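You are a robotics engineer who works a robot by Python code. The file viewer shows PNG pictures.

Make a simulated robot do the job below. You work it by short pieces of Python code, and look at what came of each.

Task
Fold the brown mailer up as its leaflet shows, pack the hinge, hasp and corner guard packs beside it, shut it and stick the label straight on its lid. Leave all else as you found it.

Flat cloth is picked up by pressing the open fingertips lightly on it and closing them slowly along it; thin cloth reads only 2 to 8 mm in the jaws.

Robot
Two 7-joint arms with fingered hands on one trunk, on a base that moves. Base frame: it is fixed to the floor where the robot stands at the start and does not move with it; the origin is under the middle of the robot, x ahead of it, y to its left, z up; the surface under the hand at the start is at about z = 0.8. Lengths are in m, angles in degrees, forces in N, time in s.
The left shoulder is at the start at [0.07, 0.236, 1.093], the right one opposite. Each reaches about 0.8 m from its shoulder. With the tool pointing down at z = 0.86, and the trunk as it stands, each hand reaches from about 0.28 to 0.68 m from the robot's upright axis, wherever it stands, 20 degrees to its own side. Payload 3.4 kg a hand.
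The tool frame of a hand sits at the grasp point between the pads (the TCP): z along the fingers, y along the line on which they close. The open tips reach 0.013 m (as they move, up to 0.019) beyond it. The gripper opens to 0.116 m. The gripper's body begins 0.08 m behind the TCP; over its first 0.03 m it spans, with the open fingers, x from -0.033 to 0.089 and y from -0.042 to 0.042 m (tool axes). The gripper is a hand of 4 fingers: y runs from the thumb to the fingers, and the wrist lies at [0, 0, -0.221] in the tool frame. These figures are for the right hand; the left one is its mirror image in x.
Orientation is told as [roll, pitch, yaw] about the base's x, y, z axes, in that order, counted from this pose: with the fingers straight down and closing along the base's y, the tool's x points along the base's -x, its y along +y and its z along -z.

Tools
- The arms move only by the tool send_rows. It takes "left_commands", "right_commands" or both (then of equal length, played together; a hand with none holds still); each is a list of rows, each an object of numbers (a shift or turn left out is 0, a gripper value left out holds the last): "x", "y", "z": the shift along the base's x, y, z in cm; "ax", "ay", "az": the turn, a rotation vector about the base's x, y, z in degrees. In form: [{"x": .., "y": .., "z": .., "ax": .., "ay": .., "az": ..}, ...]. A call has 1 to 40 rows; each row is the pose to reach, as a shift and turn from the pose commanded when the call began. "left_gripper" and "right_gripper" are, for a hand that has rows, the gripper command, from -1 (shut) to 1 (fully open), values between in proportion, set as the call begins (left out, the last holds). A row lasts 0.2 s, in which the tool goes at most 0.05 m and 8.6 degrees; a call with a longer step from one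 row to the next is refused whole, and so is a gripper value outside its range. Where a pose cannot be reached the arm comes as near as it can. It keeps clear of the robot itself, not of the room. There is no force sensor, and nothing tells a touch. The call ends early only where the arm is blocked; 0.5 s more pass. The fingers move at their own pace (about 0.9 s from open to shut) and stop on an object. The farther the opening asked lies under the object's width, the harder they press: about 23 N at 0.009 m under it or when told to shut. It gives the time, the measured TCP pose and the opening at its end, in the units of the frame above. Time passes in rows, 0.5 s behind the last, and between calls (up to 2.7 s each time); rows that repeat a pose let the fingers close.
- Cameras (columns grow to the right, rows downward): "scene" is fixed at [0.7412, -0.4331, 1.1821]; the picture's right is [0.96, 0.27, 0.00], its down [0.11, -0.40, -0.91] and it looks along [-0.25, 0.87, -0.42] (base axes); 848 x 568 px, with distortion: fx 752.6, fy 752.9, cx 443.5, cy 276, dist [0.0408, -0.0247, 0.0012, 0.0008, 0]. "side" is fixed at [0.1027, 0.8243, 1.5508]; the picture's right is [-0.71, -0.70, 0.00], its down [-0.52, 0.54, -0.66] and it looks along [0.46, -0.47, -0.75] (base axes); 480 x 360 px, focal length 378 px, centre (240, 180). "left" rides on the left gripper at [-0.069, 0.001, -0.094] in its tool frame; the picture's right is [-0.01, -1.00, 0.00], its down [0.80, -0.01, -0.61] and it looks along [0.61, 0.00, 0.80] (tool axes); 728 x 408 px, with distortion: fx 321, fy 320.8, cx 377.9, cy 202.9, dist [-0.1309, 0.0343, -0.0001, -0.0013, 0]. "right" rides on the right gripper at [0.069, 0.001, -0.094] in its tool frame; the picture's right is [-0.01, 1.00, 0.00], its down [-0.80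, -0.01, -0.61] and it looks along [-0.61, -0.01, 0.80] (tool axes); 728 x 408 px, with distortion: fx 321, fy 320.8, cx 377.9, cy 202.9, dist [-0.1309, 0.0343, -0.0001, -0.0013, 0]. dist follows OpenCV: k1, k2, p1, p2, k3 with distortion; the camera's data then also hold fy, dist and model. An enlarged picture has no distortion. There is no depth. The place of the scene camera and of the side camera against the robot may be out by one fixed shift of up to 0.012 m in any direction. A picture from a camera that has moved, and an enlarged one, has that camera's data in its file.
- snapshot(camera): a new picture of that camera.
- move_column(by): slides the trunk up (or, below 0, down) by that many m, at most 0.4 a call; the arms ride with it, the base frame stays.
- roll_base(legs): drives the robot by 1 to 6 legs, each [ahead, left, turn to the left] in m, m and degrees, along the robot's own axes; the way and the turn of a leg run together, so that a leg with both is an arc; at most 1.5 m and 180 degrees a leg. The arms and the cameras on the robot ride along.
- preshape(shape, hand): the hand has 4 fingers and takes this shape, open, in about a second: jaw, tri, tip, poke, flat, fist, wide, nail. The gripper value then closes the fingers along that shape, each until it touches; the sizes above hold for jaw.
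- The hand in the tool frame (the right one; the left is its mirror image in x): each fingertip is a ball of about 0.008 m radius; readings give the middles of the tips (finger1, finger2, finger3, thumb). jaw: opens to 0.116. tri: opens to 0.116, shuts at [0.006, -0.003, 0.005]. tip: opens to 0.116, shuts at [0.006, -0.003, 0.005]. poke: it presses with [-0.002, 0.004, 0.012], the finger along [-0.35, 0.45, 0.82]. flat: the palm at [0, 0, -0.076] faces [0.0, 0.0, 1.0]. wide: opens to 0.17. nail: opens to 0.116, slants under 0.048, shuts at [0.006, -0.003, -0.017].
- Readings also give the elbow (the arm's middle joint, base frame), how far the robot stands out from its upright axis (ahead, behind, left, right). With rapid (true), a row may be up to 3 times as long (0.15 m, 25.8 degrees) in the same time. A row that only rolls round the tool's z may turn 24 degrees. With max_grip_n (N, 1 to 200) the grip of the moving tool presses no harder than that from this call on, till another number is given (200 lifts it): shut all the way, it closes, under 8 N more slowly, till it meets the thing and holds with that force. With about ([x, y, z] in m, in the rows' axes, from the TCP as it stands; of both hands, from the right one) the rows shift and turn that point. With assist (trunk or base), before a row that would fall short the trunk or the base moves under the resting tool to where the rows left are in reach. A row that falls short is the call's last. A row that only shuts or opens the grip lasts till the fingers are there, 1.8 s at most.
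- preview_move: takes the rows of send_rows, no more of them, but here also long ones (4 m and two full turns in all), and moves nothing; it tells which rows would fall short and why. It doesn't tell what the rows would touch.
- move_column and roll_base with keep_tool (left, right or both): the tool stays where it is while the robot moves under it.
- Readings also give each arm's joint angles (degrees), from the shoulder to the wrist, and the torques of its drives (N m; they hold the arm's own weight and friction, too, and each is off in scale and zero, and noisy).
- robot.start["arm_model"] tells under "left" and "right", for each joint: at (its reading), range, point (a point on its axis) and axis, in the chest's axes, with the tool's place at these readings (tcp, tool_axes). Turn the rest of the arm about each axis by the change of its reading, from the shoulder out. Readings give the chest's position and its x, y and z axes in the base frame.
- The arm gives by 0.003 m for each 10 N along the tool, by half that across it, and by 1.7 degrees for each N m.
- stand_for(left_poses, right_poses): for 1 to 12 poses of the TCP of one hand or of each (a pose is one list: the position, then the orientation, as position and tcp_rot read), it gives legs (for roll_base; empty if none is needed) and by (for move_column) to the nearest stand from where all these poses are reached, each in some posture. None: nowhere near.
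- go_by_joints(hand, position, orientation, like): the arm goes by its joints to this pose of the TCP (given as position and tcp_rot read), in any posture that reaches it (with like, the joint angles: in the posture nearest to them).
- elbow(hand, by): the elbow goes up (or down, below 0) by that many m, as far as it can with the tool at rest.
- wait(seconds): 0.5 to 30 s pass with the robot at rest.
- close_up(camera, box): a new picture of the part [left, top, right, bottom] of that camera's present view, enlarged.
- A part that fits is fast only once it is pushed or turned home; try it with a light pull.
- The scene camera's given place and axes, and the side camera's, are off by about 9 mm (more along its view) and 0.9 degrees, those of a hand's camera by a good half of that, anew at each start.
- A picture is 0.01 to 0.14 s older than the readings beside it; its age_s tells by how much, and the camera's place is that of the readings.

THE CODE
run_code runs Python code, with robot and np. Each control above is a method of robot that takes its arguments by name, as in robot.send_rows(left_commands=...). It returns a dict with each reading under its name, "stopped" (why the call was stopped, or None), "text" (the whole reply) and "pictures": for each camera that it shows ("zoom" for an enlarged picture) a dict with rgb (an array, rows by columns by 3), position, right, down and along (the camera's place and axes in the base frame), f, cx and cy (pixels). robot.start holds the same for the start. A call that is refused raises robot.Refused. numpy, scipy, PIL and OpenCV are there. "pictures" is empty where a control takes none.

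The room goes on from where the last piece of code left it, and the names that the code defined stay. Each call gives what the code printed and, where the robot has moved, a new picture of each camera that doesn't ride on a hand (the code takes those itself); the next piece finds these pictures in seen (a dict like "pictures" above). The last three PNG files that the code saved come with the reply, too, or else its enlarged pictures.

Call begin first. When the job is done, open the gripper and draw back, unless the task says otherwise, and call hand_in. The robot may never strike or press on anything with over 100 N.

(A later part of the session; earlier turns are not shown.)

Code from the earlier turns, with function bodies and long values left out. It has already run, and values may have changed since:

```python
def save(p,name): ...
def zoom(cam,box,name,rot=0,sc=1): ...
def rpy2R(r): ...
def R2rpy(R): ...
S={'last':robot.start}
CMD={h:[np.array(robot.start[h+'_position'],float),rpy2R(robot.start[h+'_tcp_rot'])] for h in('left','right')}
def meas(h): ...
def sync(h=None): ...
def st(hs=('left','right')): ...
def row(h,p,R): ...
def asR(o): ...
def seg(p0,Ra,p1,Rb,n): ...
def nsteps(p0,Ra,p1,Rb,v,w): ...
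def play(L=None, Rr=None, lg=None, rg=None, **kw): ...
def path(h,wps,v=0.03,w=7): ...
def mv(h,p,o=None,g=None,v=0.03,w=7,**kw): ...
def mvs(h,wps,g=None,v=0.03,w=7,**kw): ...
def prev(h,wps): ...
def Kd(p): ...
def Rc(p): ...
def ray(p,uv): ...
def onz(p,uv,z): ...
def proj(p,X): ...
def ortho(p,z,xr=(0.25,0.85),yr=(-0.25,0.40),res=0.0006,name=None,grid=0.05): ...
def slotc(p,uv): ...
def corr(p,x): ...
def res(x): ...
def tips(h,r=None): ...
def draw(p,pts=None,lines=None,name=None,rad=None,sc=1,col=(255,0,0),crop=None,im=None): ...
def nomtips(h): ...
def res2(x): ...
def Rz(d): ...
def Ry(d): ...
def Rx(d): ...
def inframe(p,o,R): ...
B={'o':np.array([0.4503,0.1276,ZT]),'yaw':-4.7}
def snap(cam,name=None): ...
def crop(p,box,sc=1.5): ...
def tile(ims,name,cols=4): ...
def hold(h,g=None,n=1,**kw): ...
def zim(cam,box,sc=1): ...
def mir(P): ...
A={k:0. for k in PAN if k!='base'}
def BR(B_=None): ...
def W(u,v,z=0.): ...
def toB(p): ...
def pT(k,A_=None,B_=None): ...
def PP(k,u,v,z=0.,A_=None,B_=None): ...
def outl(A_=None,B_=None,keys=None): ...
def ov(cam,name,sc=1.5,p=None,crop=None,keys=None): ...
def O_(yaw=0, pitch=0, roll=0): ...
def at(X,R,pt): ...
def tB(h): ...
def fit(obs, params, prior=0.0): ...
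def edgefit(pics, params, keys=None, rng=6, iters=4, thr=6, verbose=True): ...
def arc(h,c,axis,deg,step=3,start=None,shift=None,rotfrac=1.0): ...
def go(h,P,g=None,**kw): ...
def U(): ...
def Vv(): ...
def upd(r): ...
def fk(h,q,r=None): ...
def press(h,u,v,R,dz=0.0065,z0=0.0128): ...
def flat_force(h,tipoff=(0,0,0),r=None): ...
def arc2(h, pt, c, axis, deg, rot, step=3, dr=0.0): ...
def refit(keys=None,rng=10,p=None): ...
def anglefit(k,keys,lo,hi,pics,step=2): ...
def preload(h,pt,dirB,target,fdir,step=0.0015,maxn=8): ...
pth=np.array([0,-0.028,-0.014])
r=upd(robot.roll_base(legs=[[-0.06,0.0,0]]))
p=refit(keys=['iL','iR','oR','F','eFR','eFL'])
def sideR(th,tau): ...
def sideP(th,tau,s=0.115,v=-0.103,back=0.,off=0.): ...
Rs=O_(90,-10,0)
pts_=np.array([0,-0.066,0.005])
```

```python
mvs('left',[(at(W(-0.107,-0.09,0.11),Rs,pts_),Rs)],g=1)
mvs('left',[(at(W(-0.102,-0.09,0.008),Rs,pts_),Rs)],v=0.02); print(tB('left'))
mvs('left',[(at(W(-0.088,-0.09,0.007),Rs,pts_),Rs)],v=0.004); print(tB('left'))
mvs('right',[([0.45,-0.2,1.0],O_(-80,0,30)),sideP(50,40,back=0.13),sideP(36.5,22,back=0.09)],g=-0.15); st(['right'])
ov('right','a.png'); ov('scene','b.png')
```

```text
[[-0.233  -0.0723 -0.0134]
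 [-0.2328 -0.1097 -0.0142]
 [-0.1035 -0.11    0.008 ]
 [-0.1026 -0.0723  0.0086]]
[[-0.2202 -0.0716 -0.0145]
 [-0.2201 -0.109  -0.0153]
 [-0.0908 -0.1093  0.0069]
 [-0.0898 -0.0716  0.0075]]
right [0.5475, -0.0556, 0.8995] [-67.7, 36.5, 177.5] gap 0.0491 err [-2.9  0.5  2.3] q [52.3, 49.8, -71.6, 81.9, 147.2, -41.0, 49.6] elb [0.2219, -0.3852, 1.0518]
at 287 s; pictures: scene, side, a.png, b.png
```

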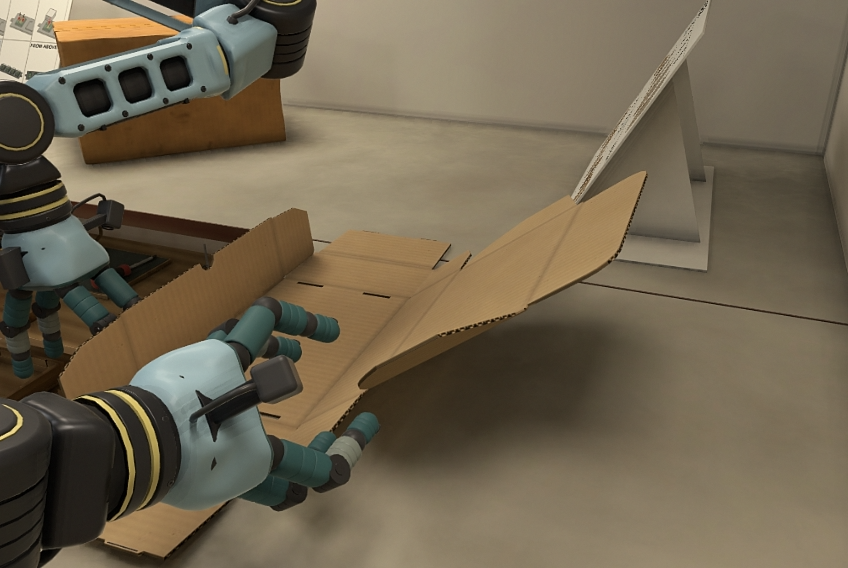

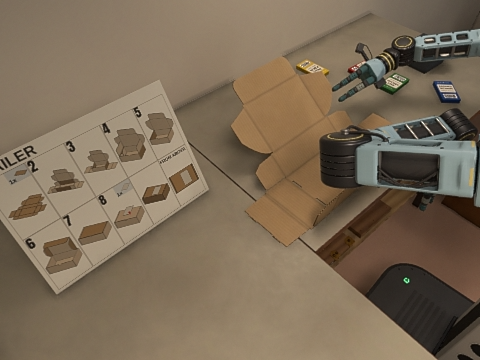

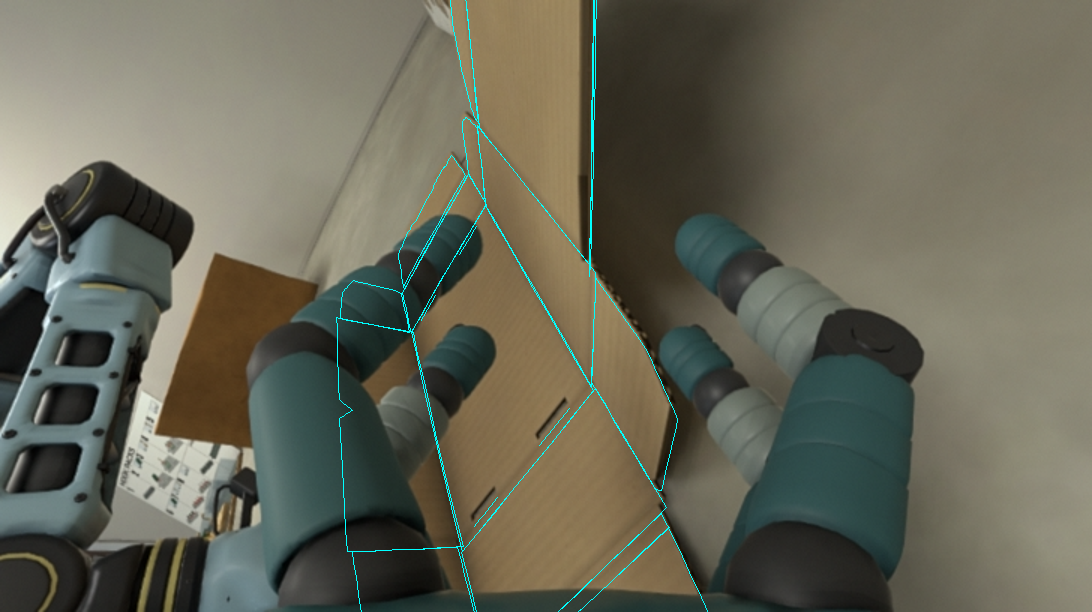

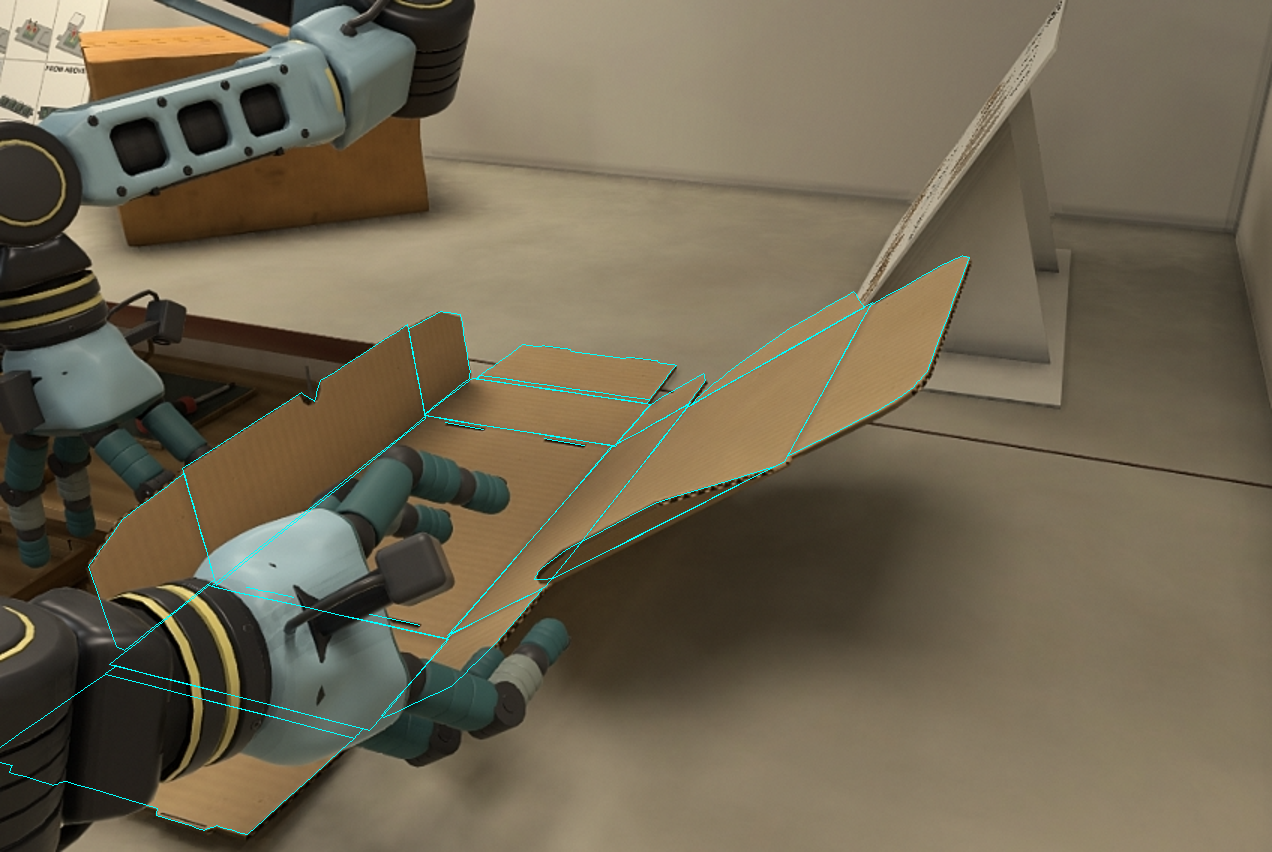

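```python
mvs('right',[sideP(36.5,22)],v=0.012); print(tB('right'))
r=hold('right',-1,3,max_grip_n=15); print(r['right_finger_gap'],r['right_fingertips'])
ims=[crop(snap('scene'),(0,0,848,568),0.85)]
tauf=lambda th: np.interp(th,[36.5,60,90,130],[22,15,5,-5])
def swing(a,b,step=3,s=0.114):
    n=max(1,int(np.ceil(abs(b-a)/step))); return go('right',[sideP(t,tauf(t),s=s) for t in np.linspace(a,b,n+1)[1:]])
for a,b in ((36.5,60),(60,80),(80,100)):
    r=swing(a,b); print(b,np.round(toB(r['right_position']),4),r['right_finger_gap'],flat_force('right'),flat_force('left',pts_))
    ims.append(crop(snap('scene'),(0,0,848,568),0.85))
tile(ims,'a.png',2)
```

```text
[[ 0.2008 -0.1125  0.0537]
 [ 0.1701 -0.1149  0.0318]
 [ 0.1336 -0.0898  0.0803]
 [ 0.1645 -0.0902  0.1026]]
0.0 [[0.0193, 0.0064, 0.005], [-0.0188, 0.0083, 0.0044], [-0.019, -0.0067, 0.0036], [0.0192, -0.0065, 0.0045]]
60 [ 0.1309 -0.1055  0.0976] 0.0001 [-0.9  0.  -1.5] [0.6 0.2 0.3]
80 [ 0.0949 -0.1055  0.1124] 0.0 [-3.8  0.5 -1.3] [1.7 0.1 0.8]
100 [ 0.0561 -0.1053  0.112 ] 0.0 [-4.   0.2 -1.5] [2.5 0.4 1.2]
at 298 s; pictures: scene, side, a.png
```

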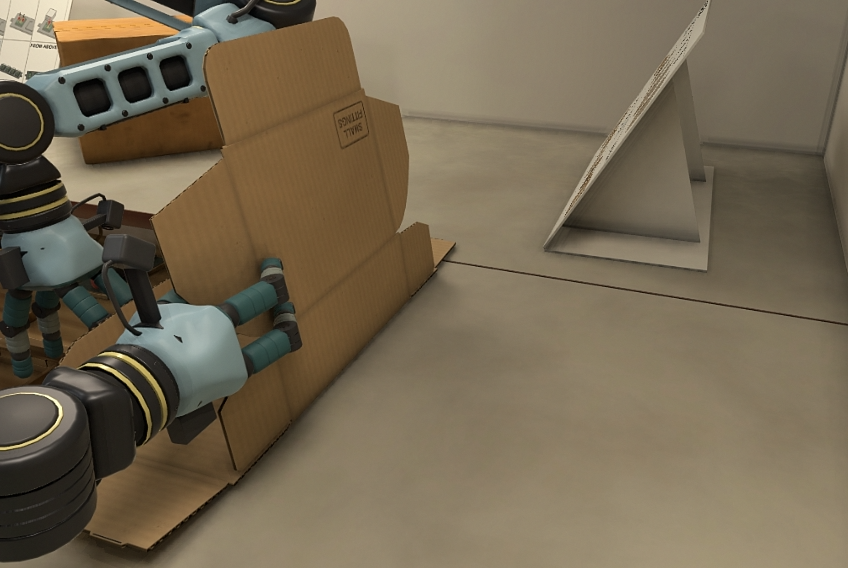

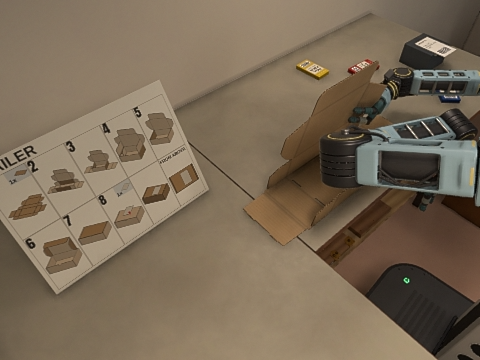

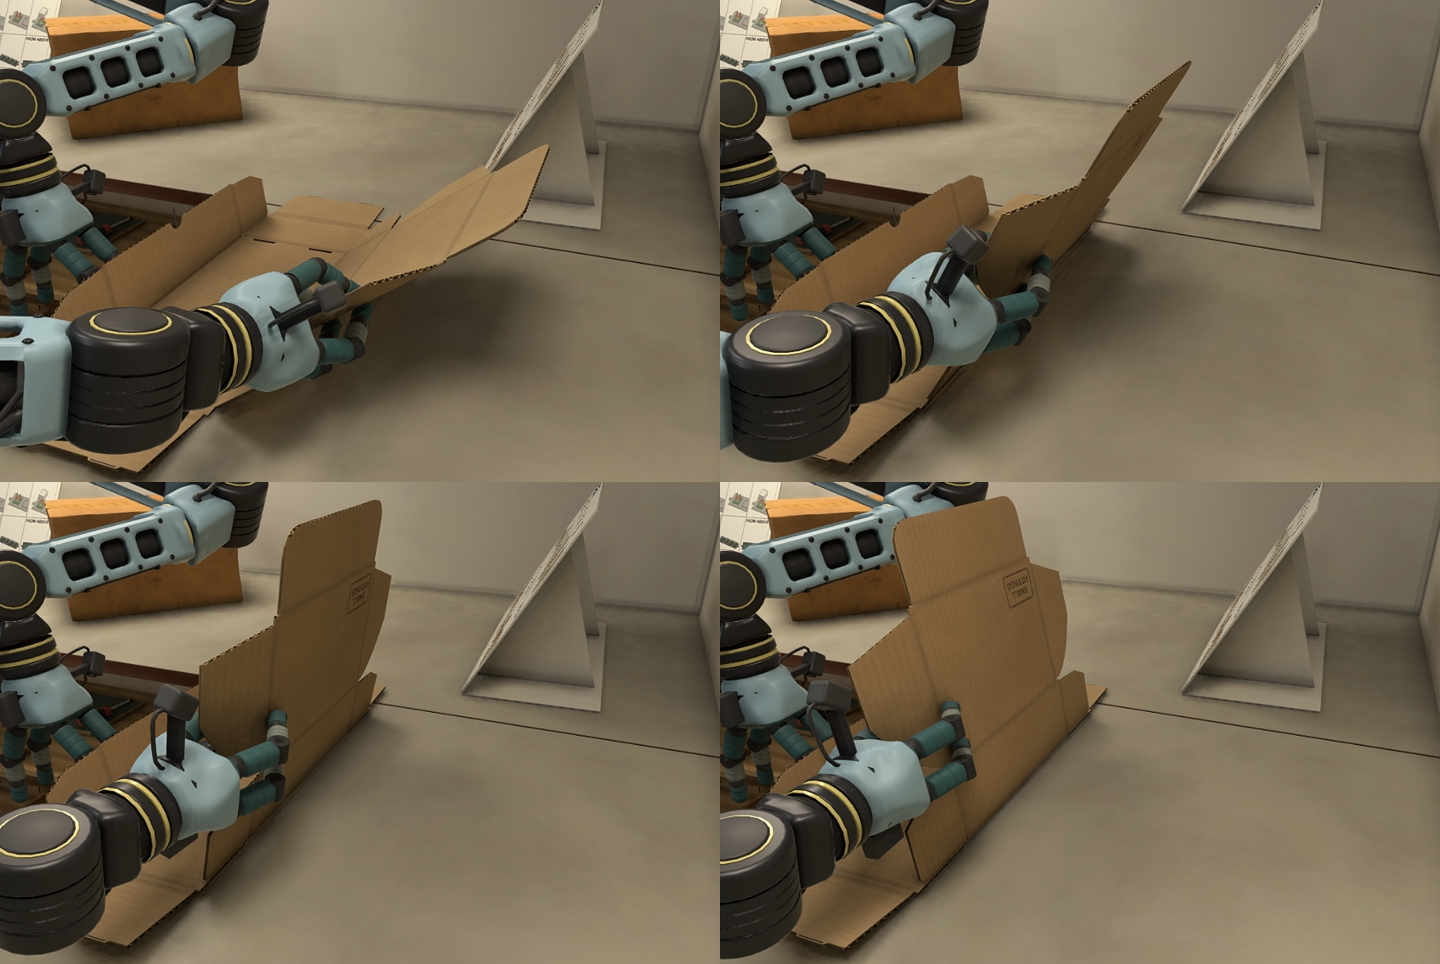

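```python
p=snap('scene'); A.update(K=95,lid=5,dR=20)
fit([(p,'iR',(0.0715,-0.277,-0.002),(148,549)),(p,'iL',(0.0715,0.277),(455,243)),(p,'oR',(0.0785,-0.197),(231,483)),(p,'lid',(0.302,0.111,-.003),(364,93)),(p,'lid',(0.302,-0.111,-.003),(220,150)),(p,'eKL',(0.135,0.192,-.003),(429,227)),(p,'eKR',(0.086,-0.192,-.003),(236,468))],['x','y','yaw','K','lid'])
edgefit([p],['x','y','yaw','K','lid'],keys=['lid','T','eKL','dL','iR','oR','K'],rng=4)
ov('scene','a.png',p=p); print(tB('left'),tB('right')); ov('left','b.png')
```

```text
fit {'x': 0.4071, 'y': 0.1462, 'yaw': -5.1162, 'K': 96.9806, 'lid': 5.2128} res [-1.3  1.4  0.5  0.4  1.9 -1.6 -1.2 -1.8  0.9  1.3  0.3 -2.3 -0.9  0.1]
edgefit {'x': 0.4097, 'y': 0.1488, 'yaw': -5.2891, 'K': 99.7381, 'lid': 0.8308} 38 med 0.63
[[-0.2148 -0.0882 -0.0143]
 [-0.2132 -0.1255 -0.0151]
 [-0.0839 -0.12    0.0075]
 [-0.0845 -0.0831  0.0075]] [[ 0.0657 -0.1065  0.1318]
 [ 0.073  -0.1068  0.0949]
 [ 0.0599 -0.1065  0.0921]
 [ 0.0525 -0.1059  0.1292]]
at 298 s; pictures: a.png, b.png
```

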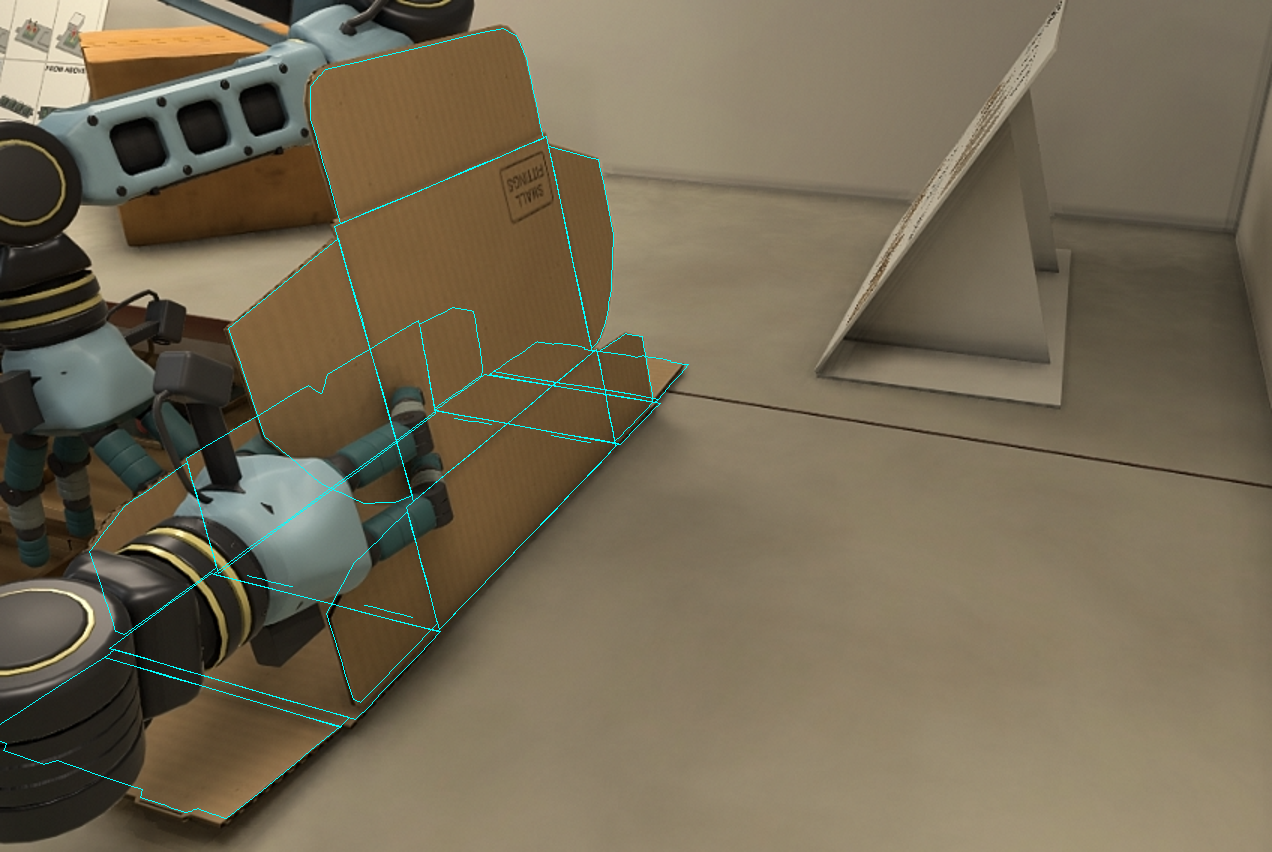

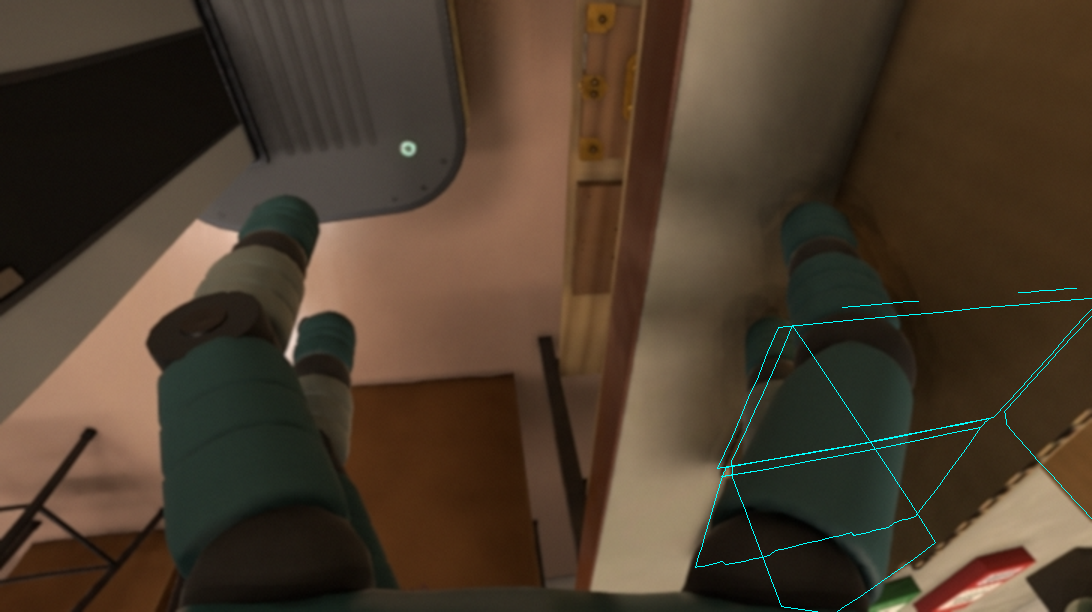

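```python
B['o'][:2]=[0.4078,0.1468]; B['yaw']=-5.1; A.update(K=98,lid=3)
ims=[]
for d in (-16,-14):
    r=go('right',arc('right',W(0.077,0,-0.0015),Vv(),d,step=3)); print(np.round(toB(r['right_position']),4),flat_force('right'),flat_force('left',pts_))
    A['K']-=d; p=snap('scene'); ims.append(draw(p,lines=outl(),col=(0,255,255)))
tile(ims,'a.png',2)
```

```text
[ 0.0342 -0.1082  0.1051] [-4.5  0.  -1.8] [2.9 0.5 1.4]
[ 0.0106 -0.1096  0.09  ] [-9.5  0.1 -3.7] [ 3.5 -1.7  1.7]
at 301 s; pictures: scene, side, a.png
```

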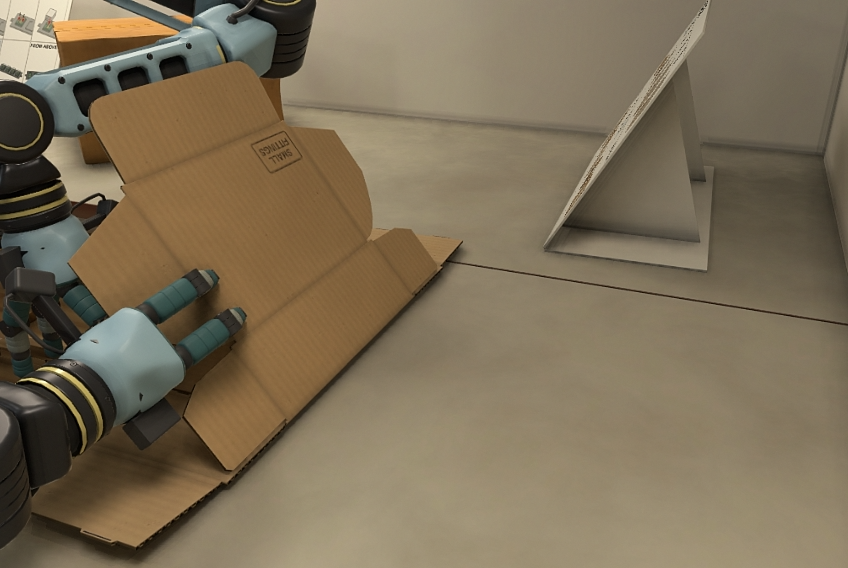

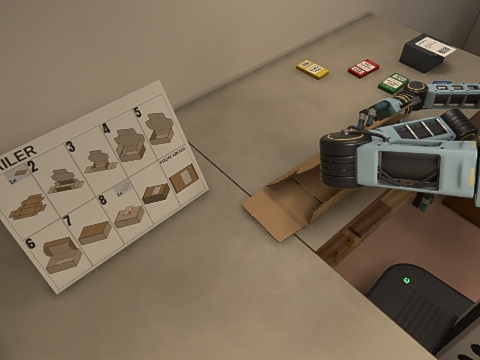

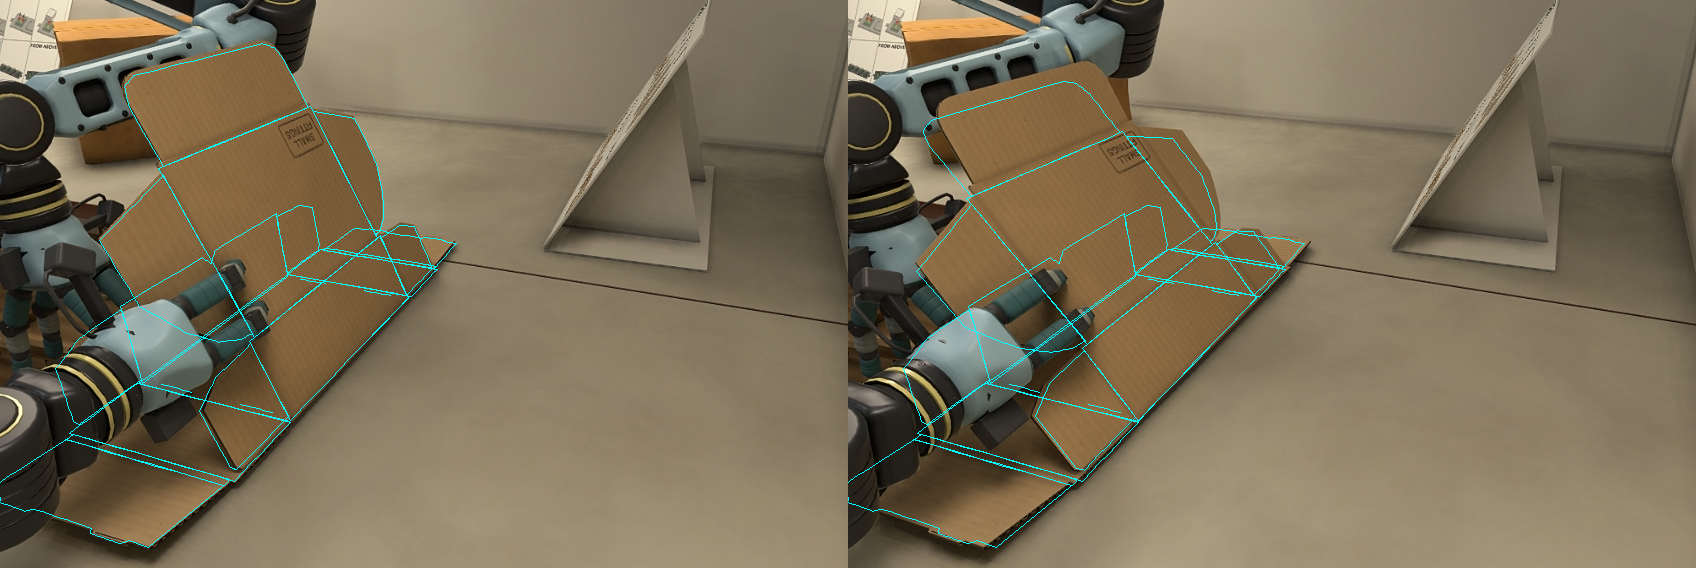

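```python
fit([(p,'iR',(0.0715,-0.277,-0.002),(137,548)),(p,'iL',(0.0715,0.277),(463,241)),(p,'oR',(0.0785,-0.197),(225,484)),(p,'lid',(0.302,0.111,-.003),(282,122)),(p,'lid',(0.302,-0.111,-.003),(122,187)),(p,'eKL',(0.135,0.192,-.003),(411,229)),(p,'eKR',(0.086,-0.192,-.003),(228,471)),(p,'eKR',(0.135,-0.192,-.003),(184,417))],['x','y','yaw','K','lid'])
r=go('right',arc('right',W(0.077,0,-0.0015),Vv(),41,step=4)); print(np.round(toB(r['right_position']),4),flat_force('right'),flat_force('left',pts_))
hold('right',-0.2,3)
A.update(K=87,lid=0); p=snap('scene'); ov('scene','a.png',p=p)
```

```text
fit {'x': 0.4075, 'y': 0.1452, 'yaw': -6.3277, 'K': 125.9876, 'lid': 1.9631} res [ 0.4  2.9 -3.5  3.9  1.6 -1.5  2.5  2.7  2.3  2.6 -0.4  1.5 -4.1 -2.7  0.4 -2.3]
[ 0.0869 -0.1071  0.1104] [ 0.   0.  -0.3] [0.  0.1 0. ]
at 305 s; pictures: scene, side, a.png
```

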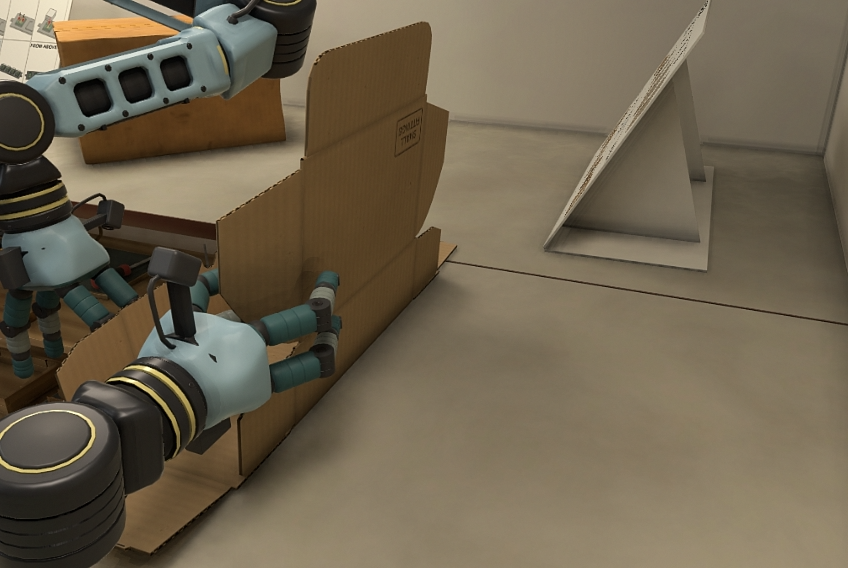

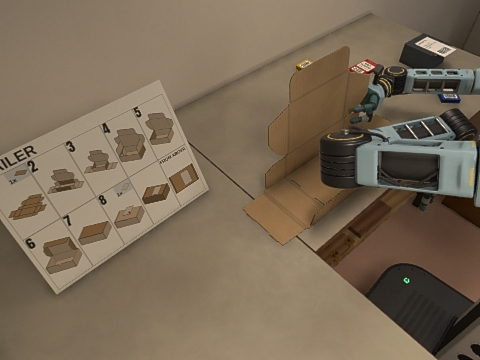

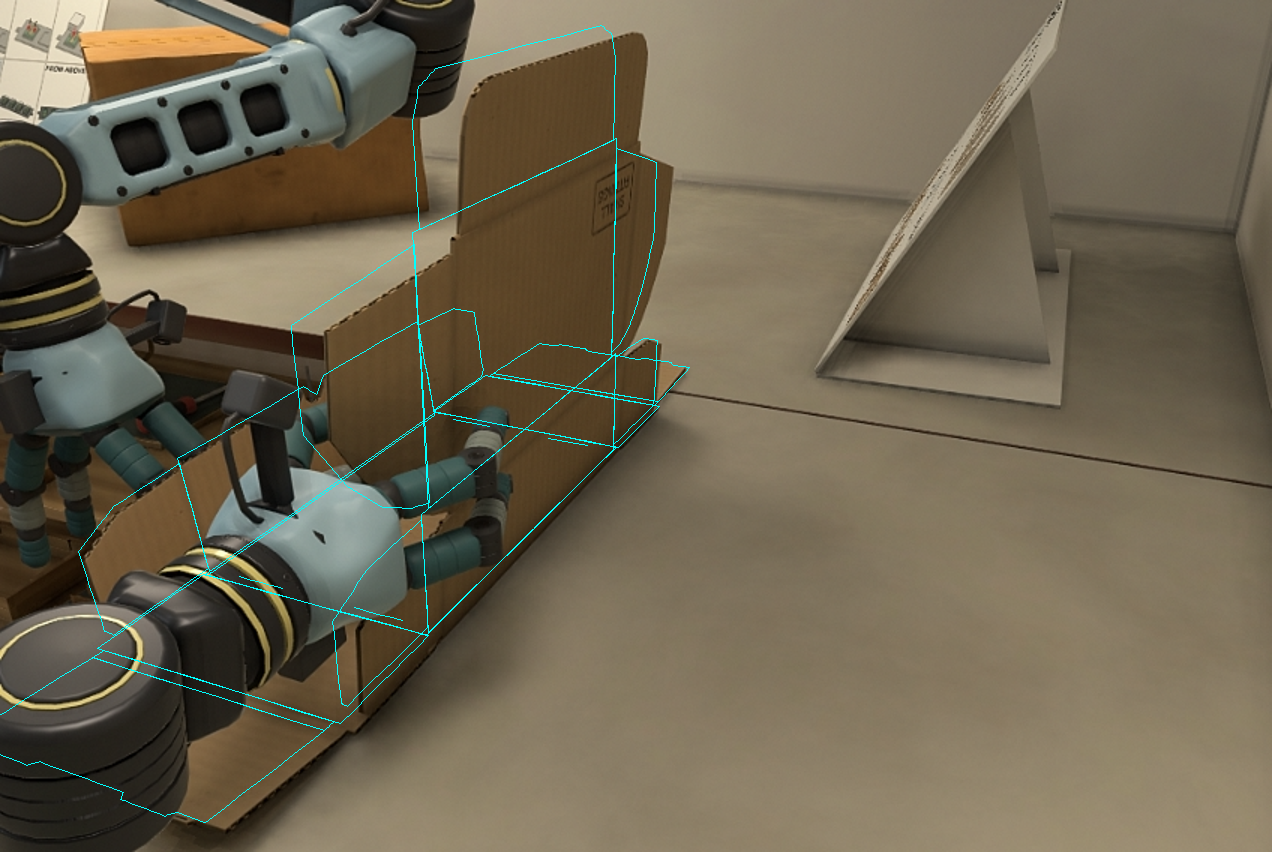

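```python
fit([(p,'iR',(0.0715,-0.277,-0.002),(150,552)),(p,'iL',(0.0715,0.277),(456,245)),(p,'oR',(0.0785,-0.197),(237,487)),(p,'dL',(0.273,0.177,-.003),(448,110)),(p,'lid',(0.302,-0.111,0),(301,159)),(p,'eKL',(0.135,0.192,-.003),(440,229)),(p,'eKR',(0.086,-0.192,-.003),(243,474))],['x','y','yaw','K','lid'])
pr=snap('right'); ov('scene','a.png',p=p); ov('right','b.png',p=pr)
```

```text
fit {'x': 0.4101, 'y': 0.1432, 'yaw': -4.6387, 'K': 84.0381, 'lid': -0.7723} res [ 1.3  3.3 -0.4 -0.8 -0.2 -2.1  1.1  0.2 -0.6 -0.   0.7 -1.6 -1.7 -1.4]
at 305 s; pictures: a.png, b.png
```

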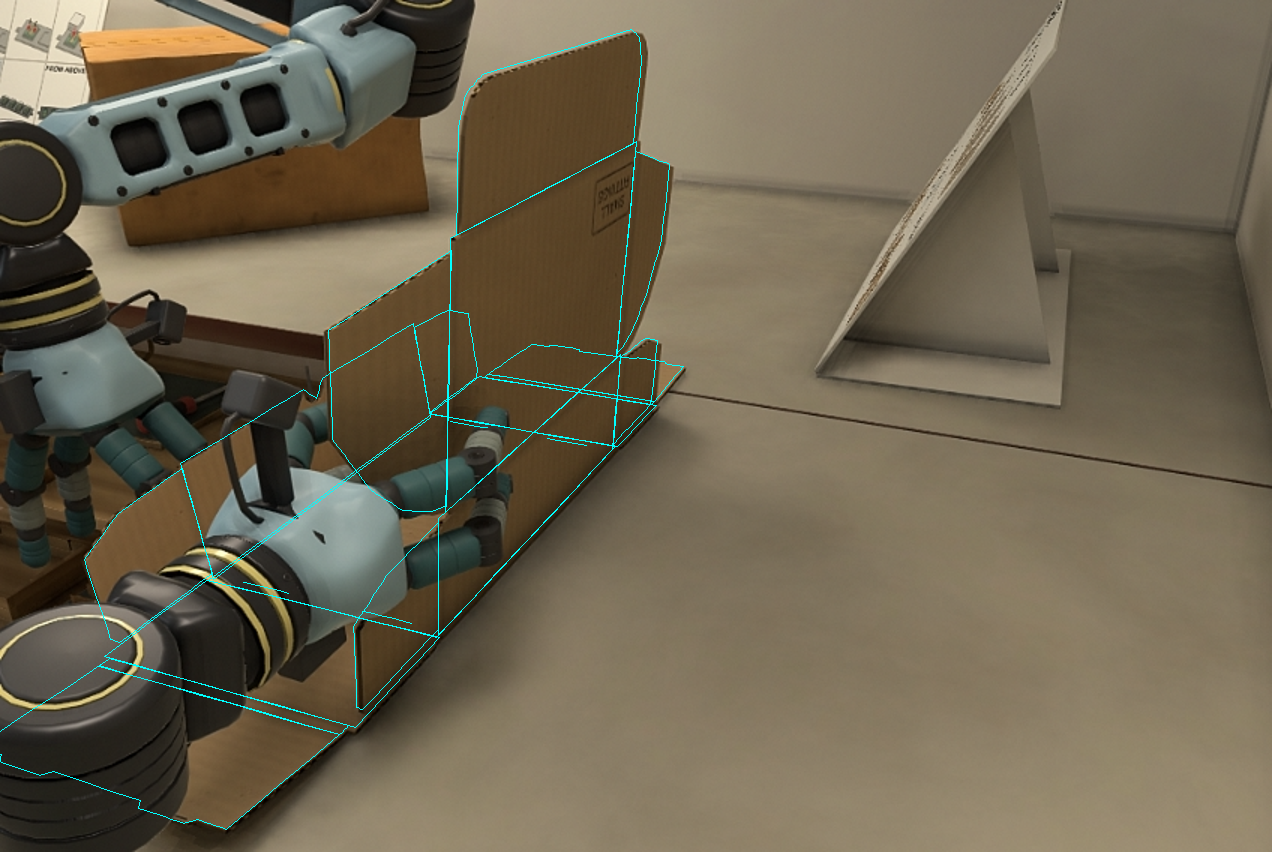

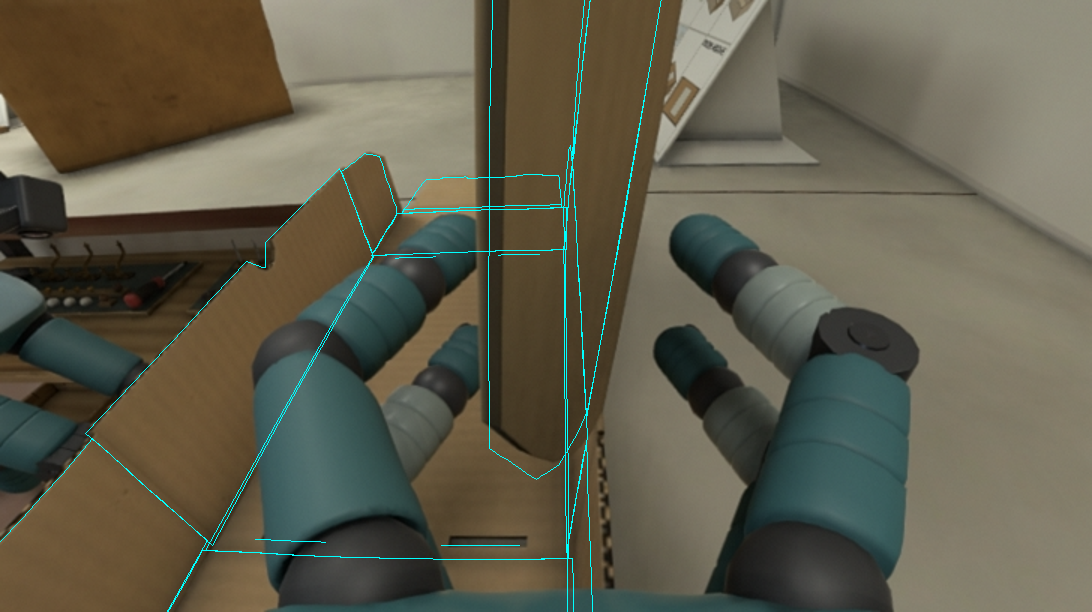

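```python
mv('left',CMD['left'][0]+[-0.012,0,0.008],v=0.006)
r=upd(robot.roll_base(legs=[[-0.06,0.0,0]],keep_tool='both')); print(r['stopped'],r['robot x, y, heading']); st(); sync()
Rs=O_(90,-22,0)
mvs('left',[(at(W(-0.10,-0.10,0.012),Rs,pts_),Rs)],v=0.01); mvs('left',[(at(W(-0.087,-0.10,0.007),Rs,pts_),Rs)],v=0.004); print(tB('left')); st()
def armpts(h):
    p,R,pts,axs=fk(h,S['last'][h+'_joint angles']); return np.round([toB(x) for x in pts[[1,3,5]]],3)
print(armpts('left'),armpts('right'))
```

```text
None [-0.073, 0.0447, 0.2]
left [0.2403, 0.0584, 0.8116] [-9.7, 0.0, 87.2] gap 0.1157 err [-1.1 -0.6  1.1] q [72.8, 22.6, -103.9, 123.4, -124.6, 84.5, 102.7] elb [0.2467, 0.3581, 1.0809]
right [0.4821, 0.0292, 0.9125] [-137.3, 88.5, 127.0] gap 0.0459 err [-1.9  1.1  1.2] q [39.4, 24.6, -47.5, 61.4, 140.6, -61.6, -10.8] elb [0.1819, -0.2899, 0.9799]
[[-0.2106 -0.0803 -0.0413]
 [-0.2104 -0.1177 -0.042 ]
 [-0.0884 -0.118   0.0065]
 [-0.0878 -0.0805  0.0076]]
left [0.2511, 0.057, 0.789] [-21.9, 0.0, 85.4] gap 0.1155 err [-1.3  1.3  0.1] q [71.1, 20.3, -111.7, 124.2, -142.4, 84.9, 109.0] elb [0.2473, 0.3491, 1.0693]
right [0.4817, 0.029, 0.9126] [-137.4, 88.7, 126.9] gap 0.0459 err [-0.4 -0.2  0.1] q [39.3, 24.7, -47.5, 61.6, 140.6, -61.6, -10.8] elb [0.1776, -0.2889, 0.9797]
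[[-0.42   0.099  0.367]
 [-0.178  0.19   0.27 ]
 [-0.235 -0.099  0.193]] [[-0.38  -0.371  0.366]
 [-0.195 -0.451  0.179]
 [ 0.075 -0.329  0.108]]
at 311 s; pictures: scene, side
```

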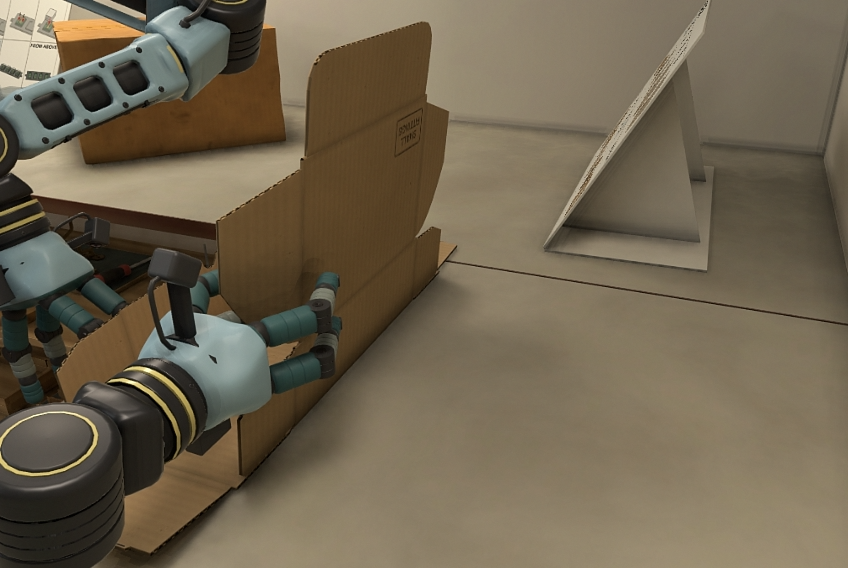

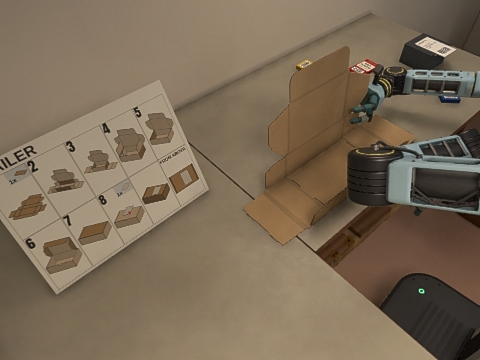

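```python
tauf=lambda th: 2
mvs('right',[sideP(83.5,2,s=0.115,v=-0.102)],v=0.005); hold('right',-1,3)
def sideP2(th,s=0.114): return sideP(th,2,s=s,v=-0.102)
r=go('right',[sideP2(t) for t in np.linspace(83.5,133.5,14)[1:]]); print(np.round(toB(r['right_position']),4),flat_force('right'),flat_force('left',pts_))
A.update(K=131,lid=2); p=snap('scene'); ov('scene','a.png',p=p)
r=go('right',[sideP2(t,0.115) for t in np.linspace(133.5,88,10)[1:]]); hold('right',-0.2,3)
A.update(K=88,lid=0); p=snap('scene'); edgefit([p],['x','y','yaw','K','lid'],keys=['lid','T','eKL','dL','iR','oR','K','iL','eFR'],rng=8); ov('scene','b.png',p=p)
```

```text
[-0.0018 -0.1062  0.0818] [-0.   0.1 -5.2] [0.2 0.2 0.2]
edgefit {'x': 0.4088, 'y': 0.1428, 'yaw': -4.5584, 'K': 82.031, 'lid': 6.1672} 39 med 0.54
at 321 s; pictures: scene, side, a.png, b.png
```

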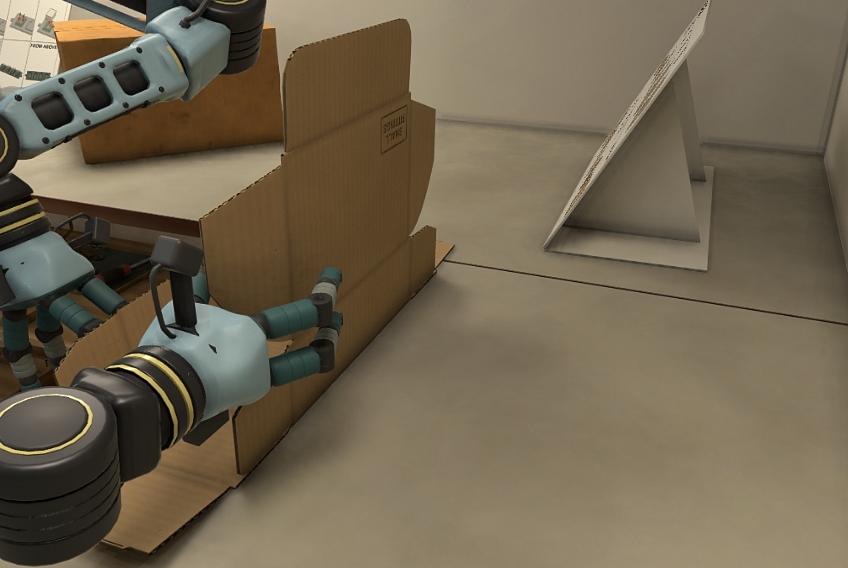

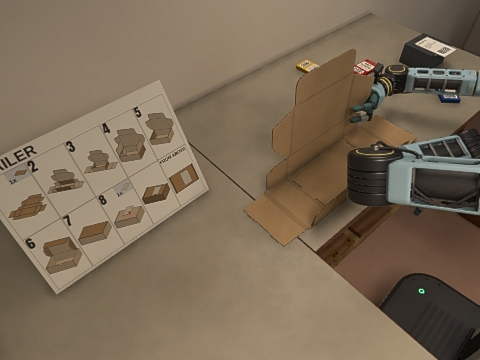

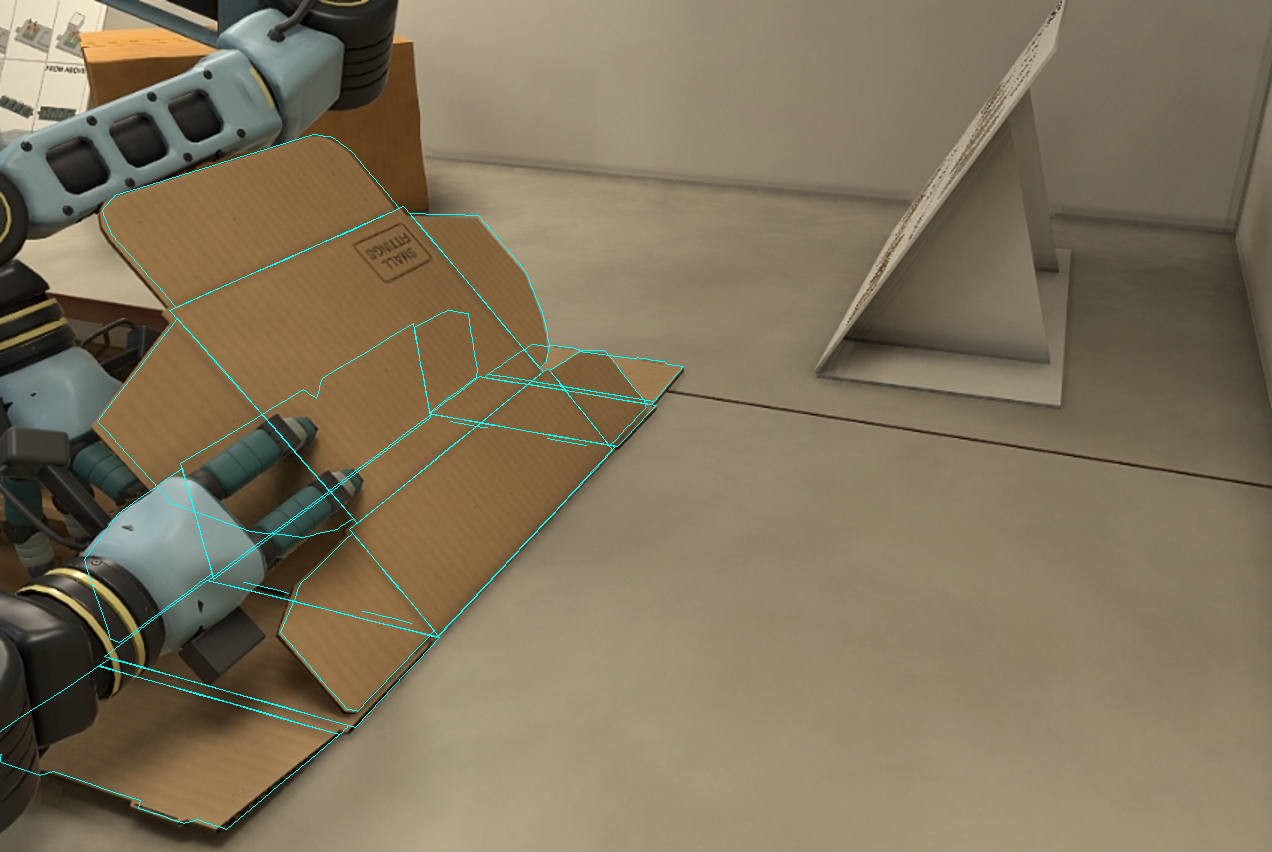

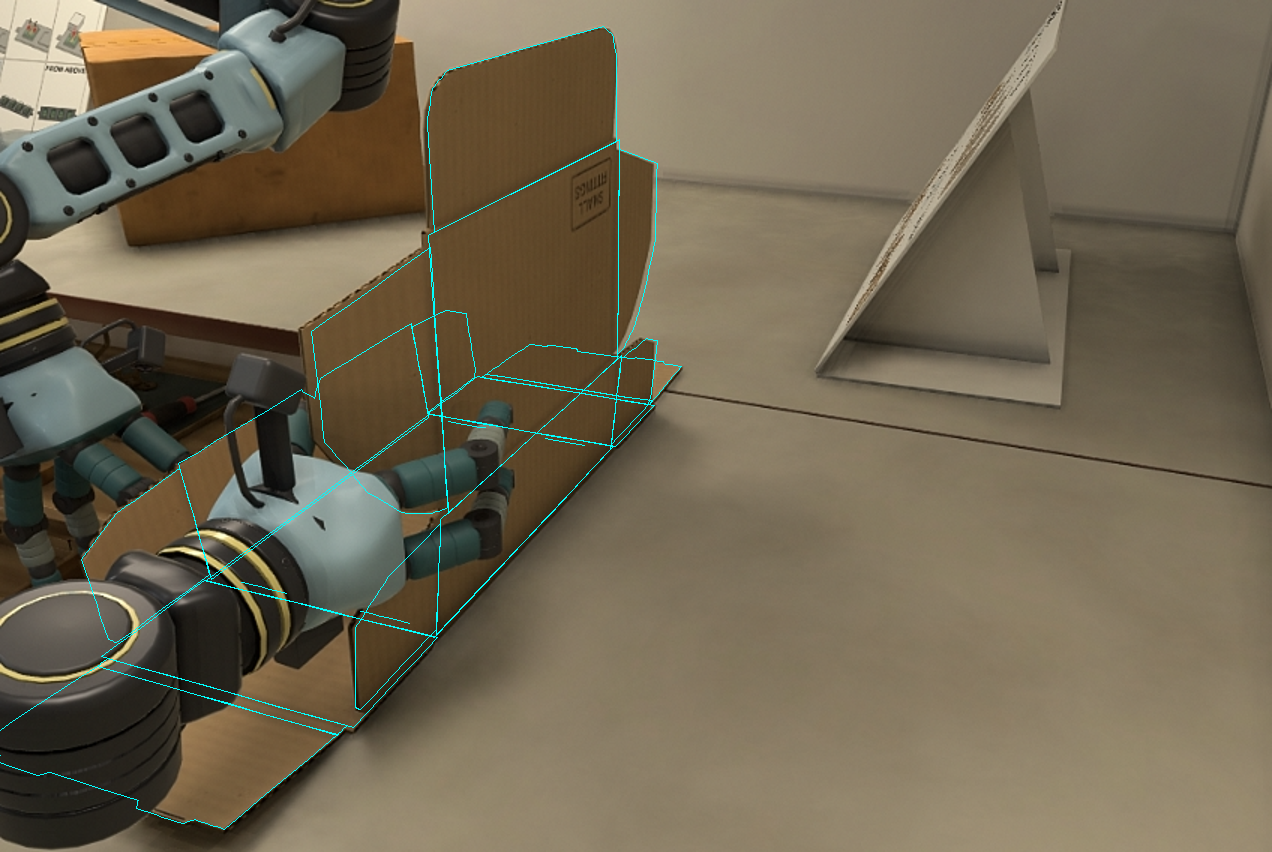

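```python
mv('right',CMD['right'][0]-Vv()*0.12,v=0.015)
mv('left',CMD['left'][0]+[-0.02,0,0.0],v=0.01); mv('left',CMD['left'][0]+[0,0,0.14]); mv('left',[0.27,0.25,1.0],O_(90))
mv('right',CMD['right'][0]+np.array([-0.08,-0.02,0.03]),Rx(-8)@sideR(90,0))
A.update(K=88,lid=0)
p=snap('scene'); pr=snap('right'); ov('scene','a.png',p=p); ov('right','b.png',p=pr,sc=2)
```

```text
at 330 s; pictures: scene, side, a.png, b.png
```

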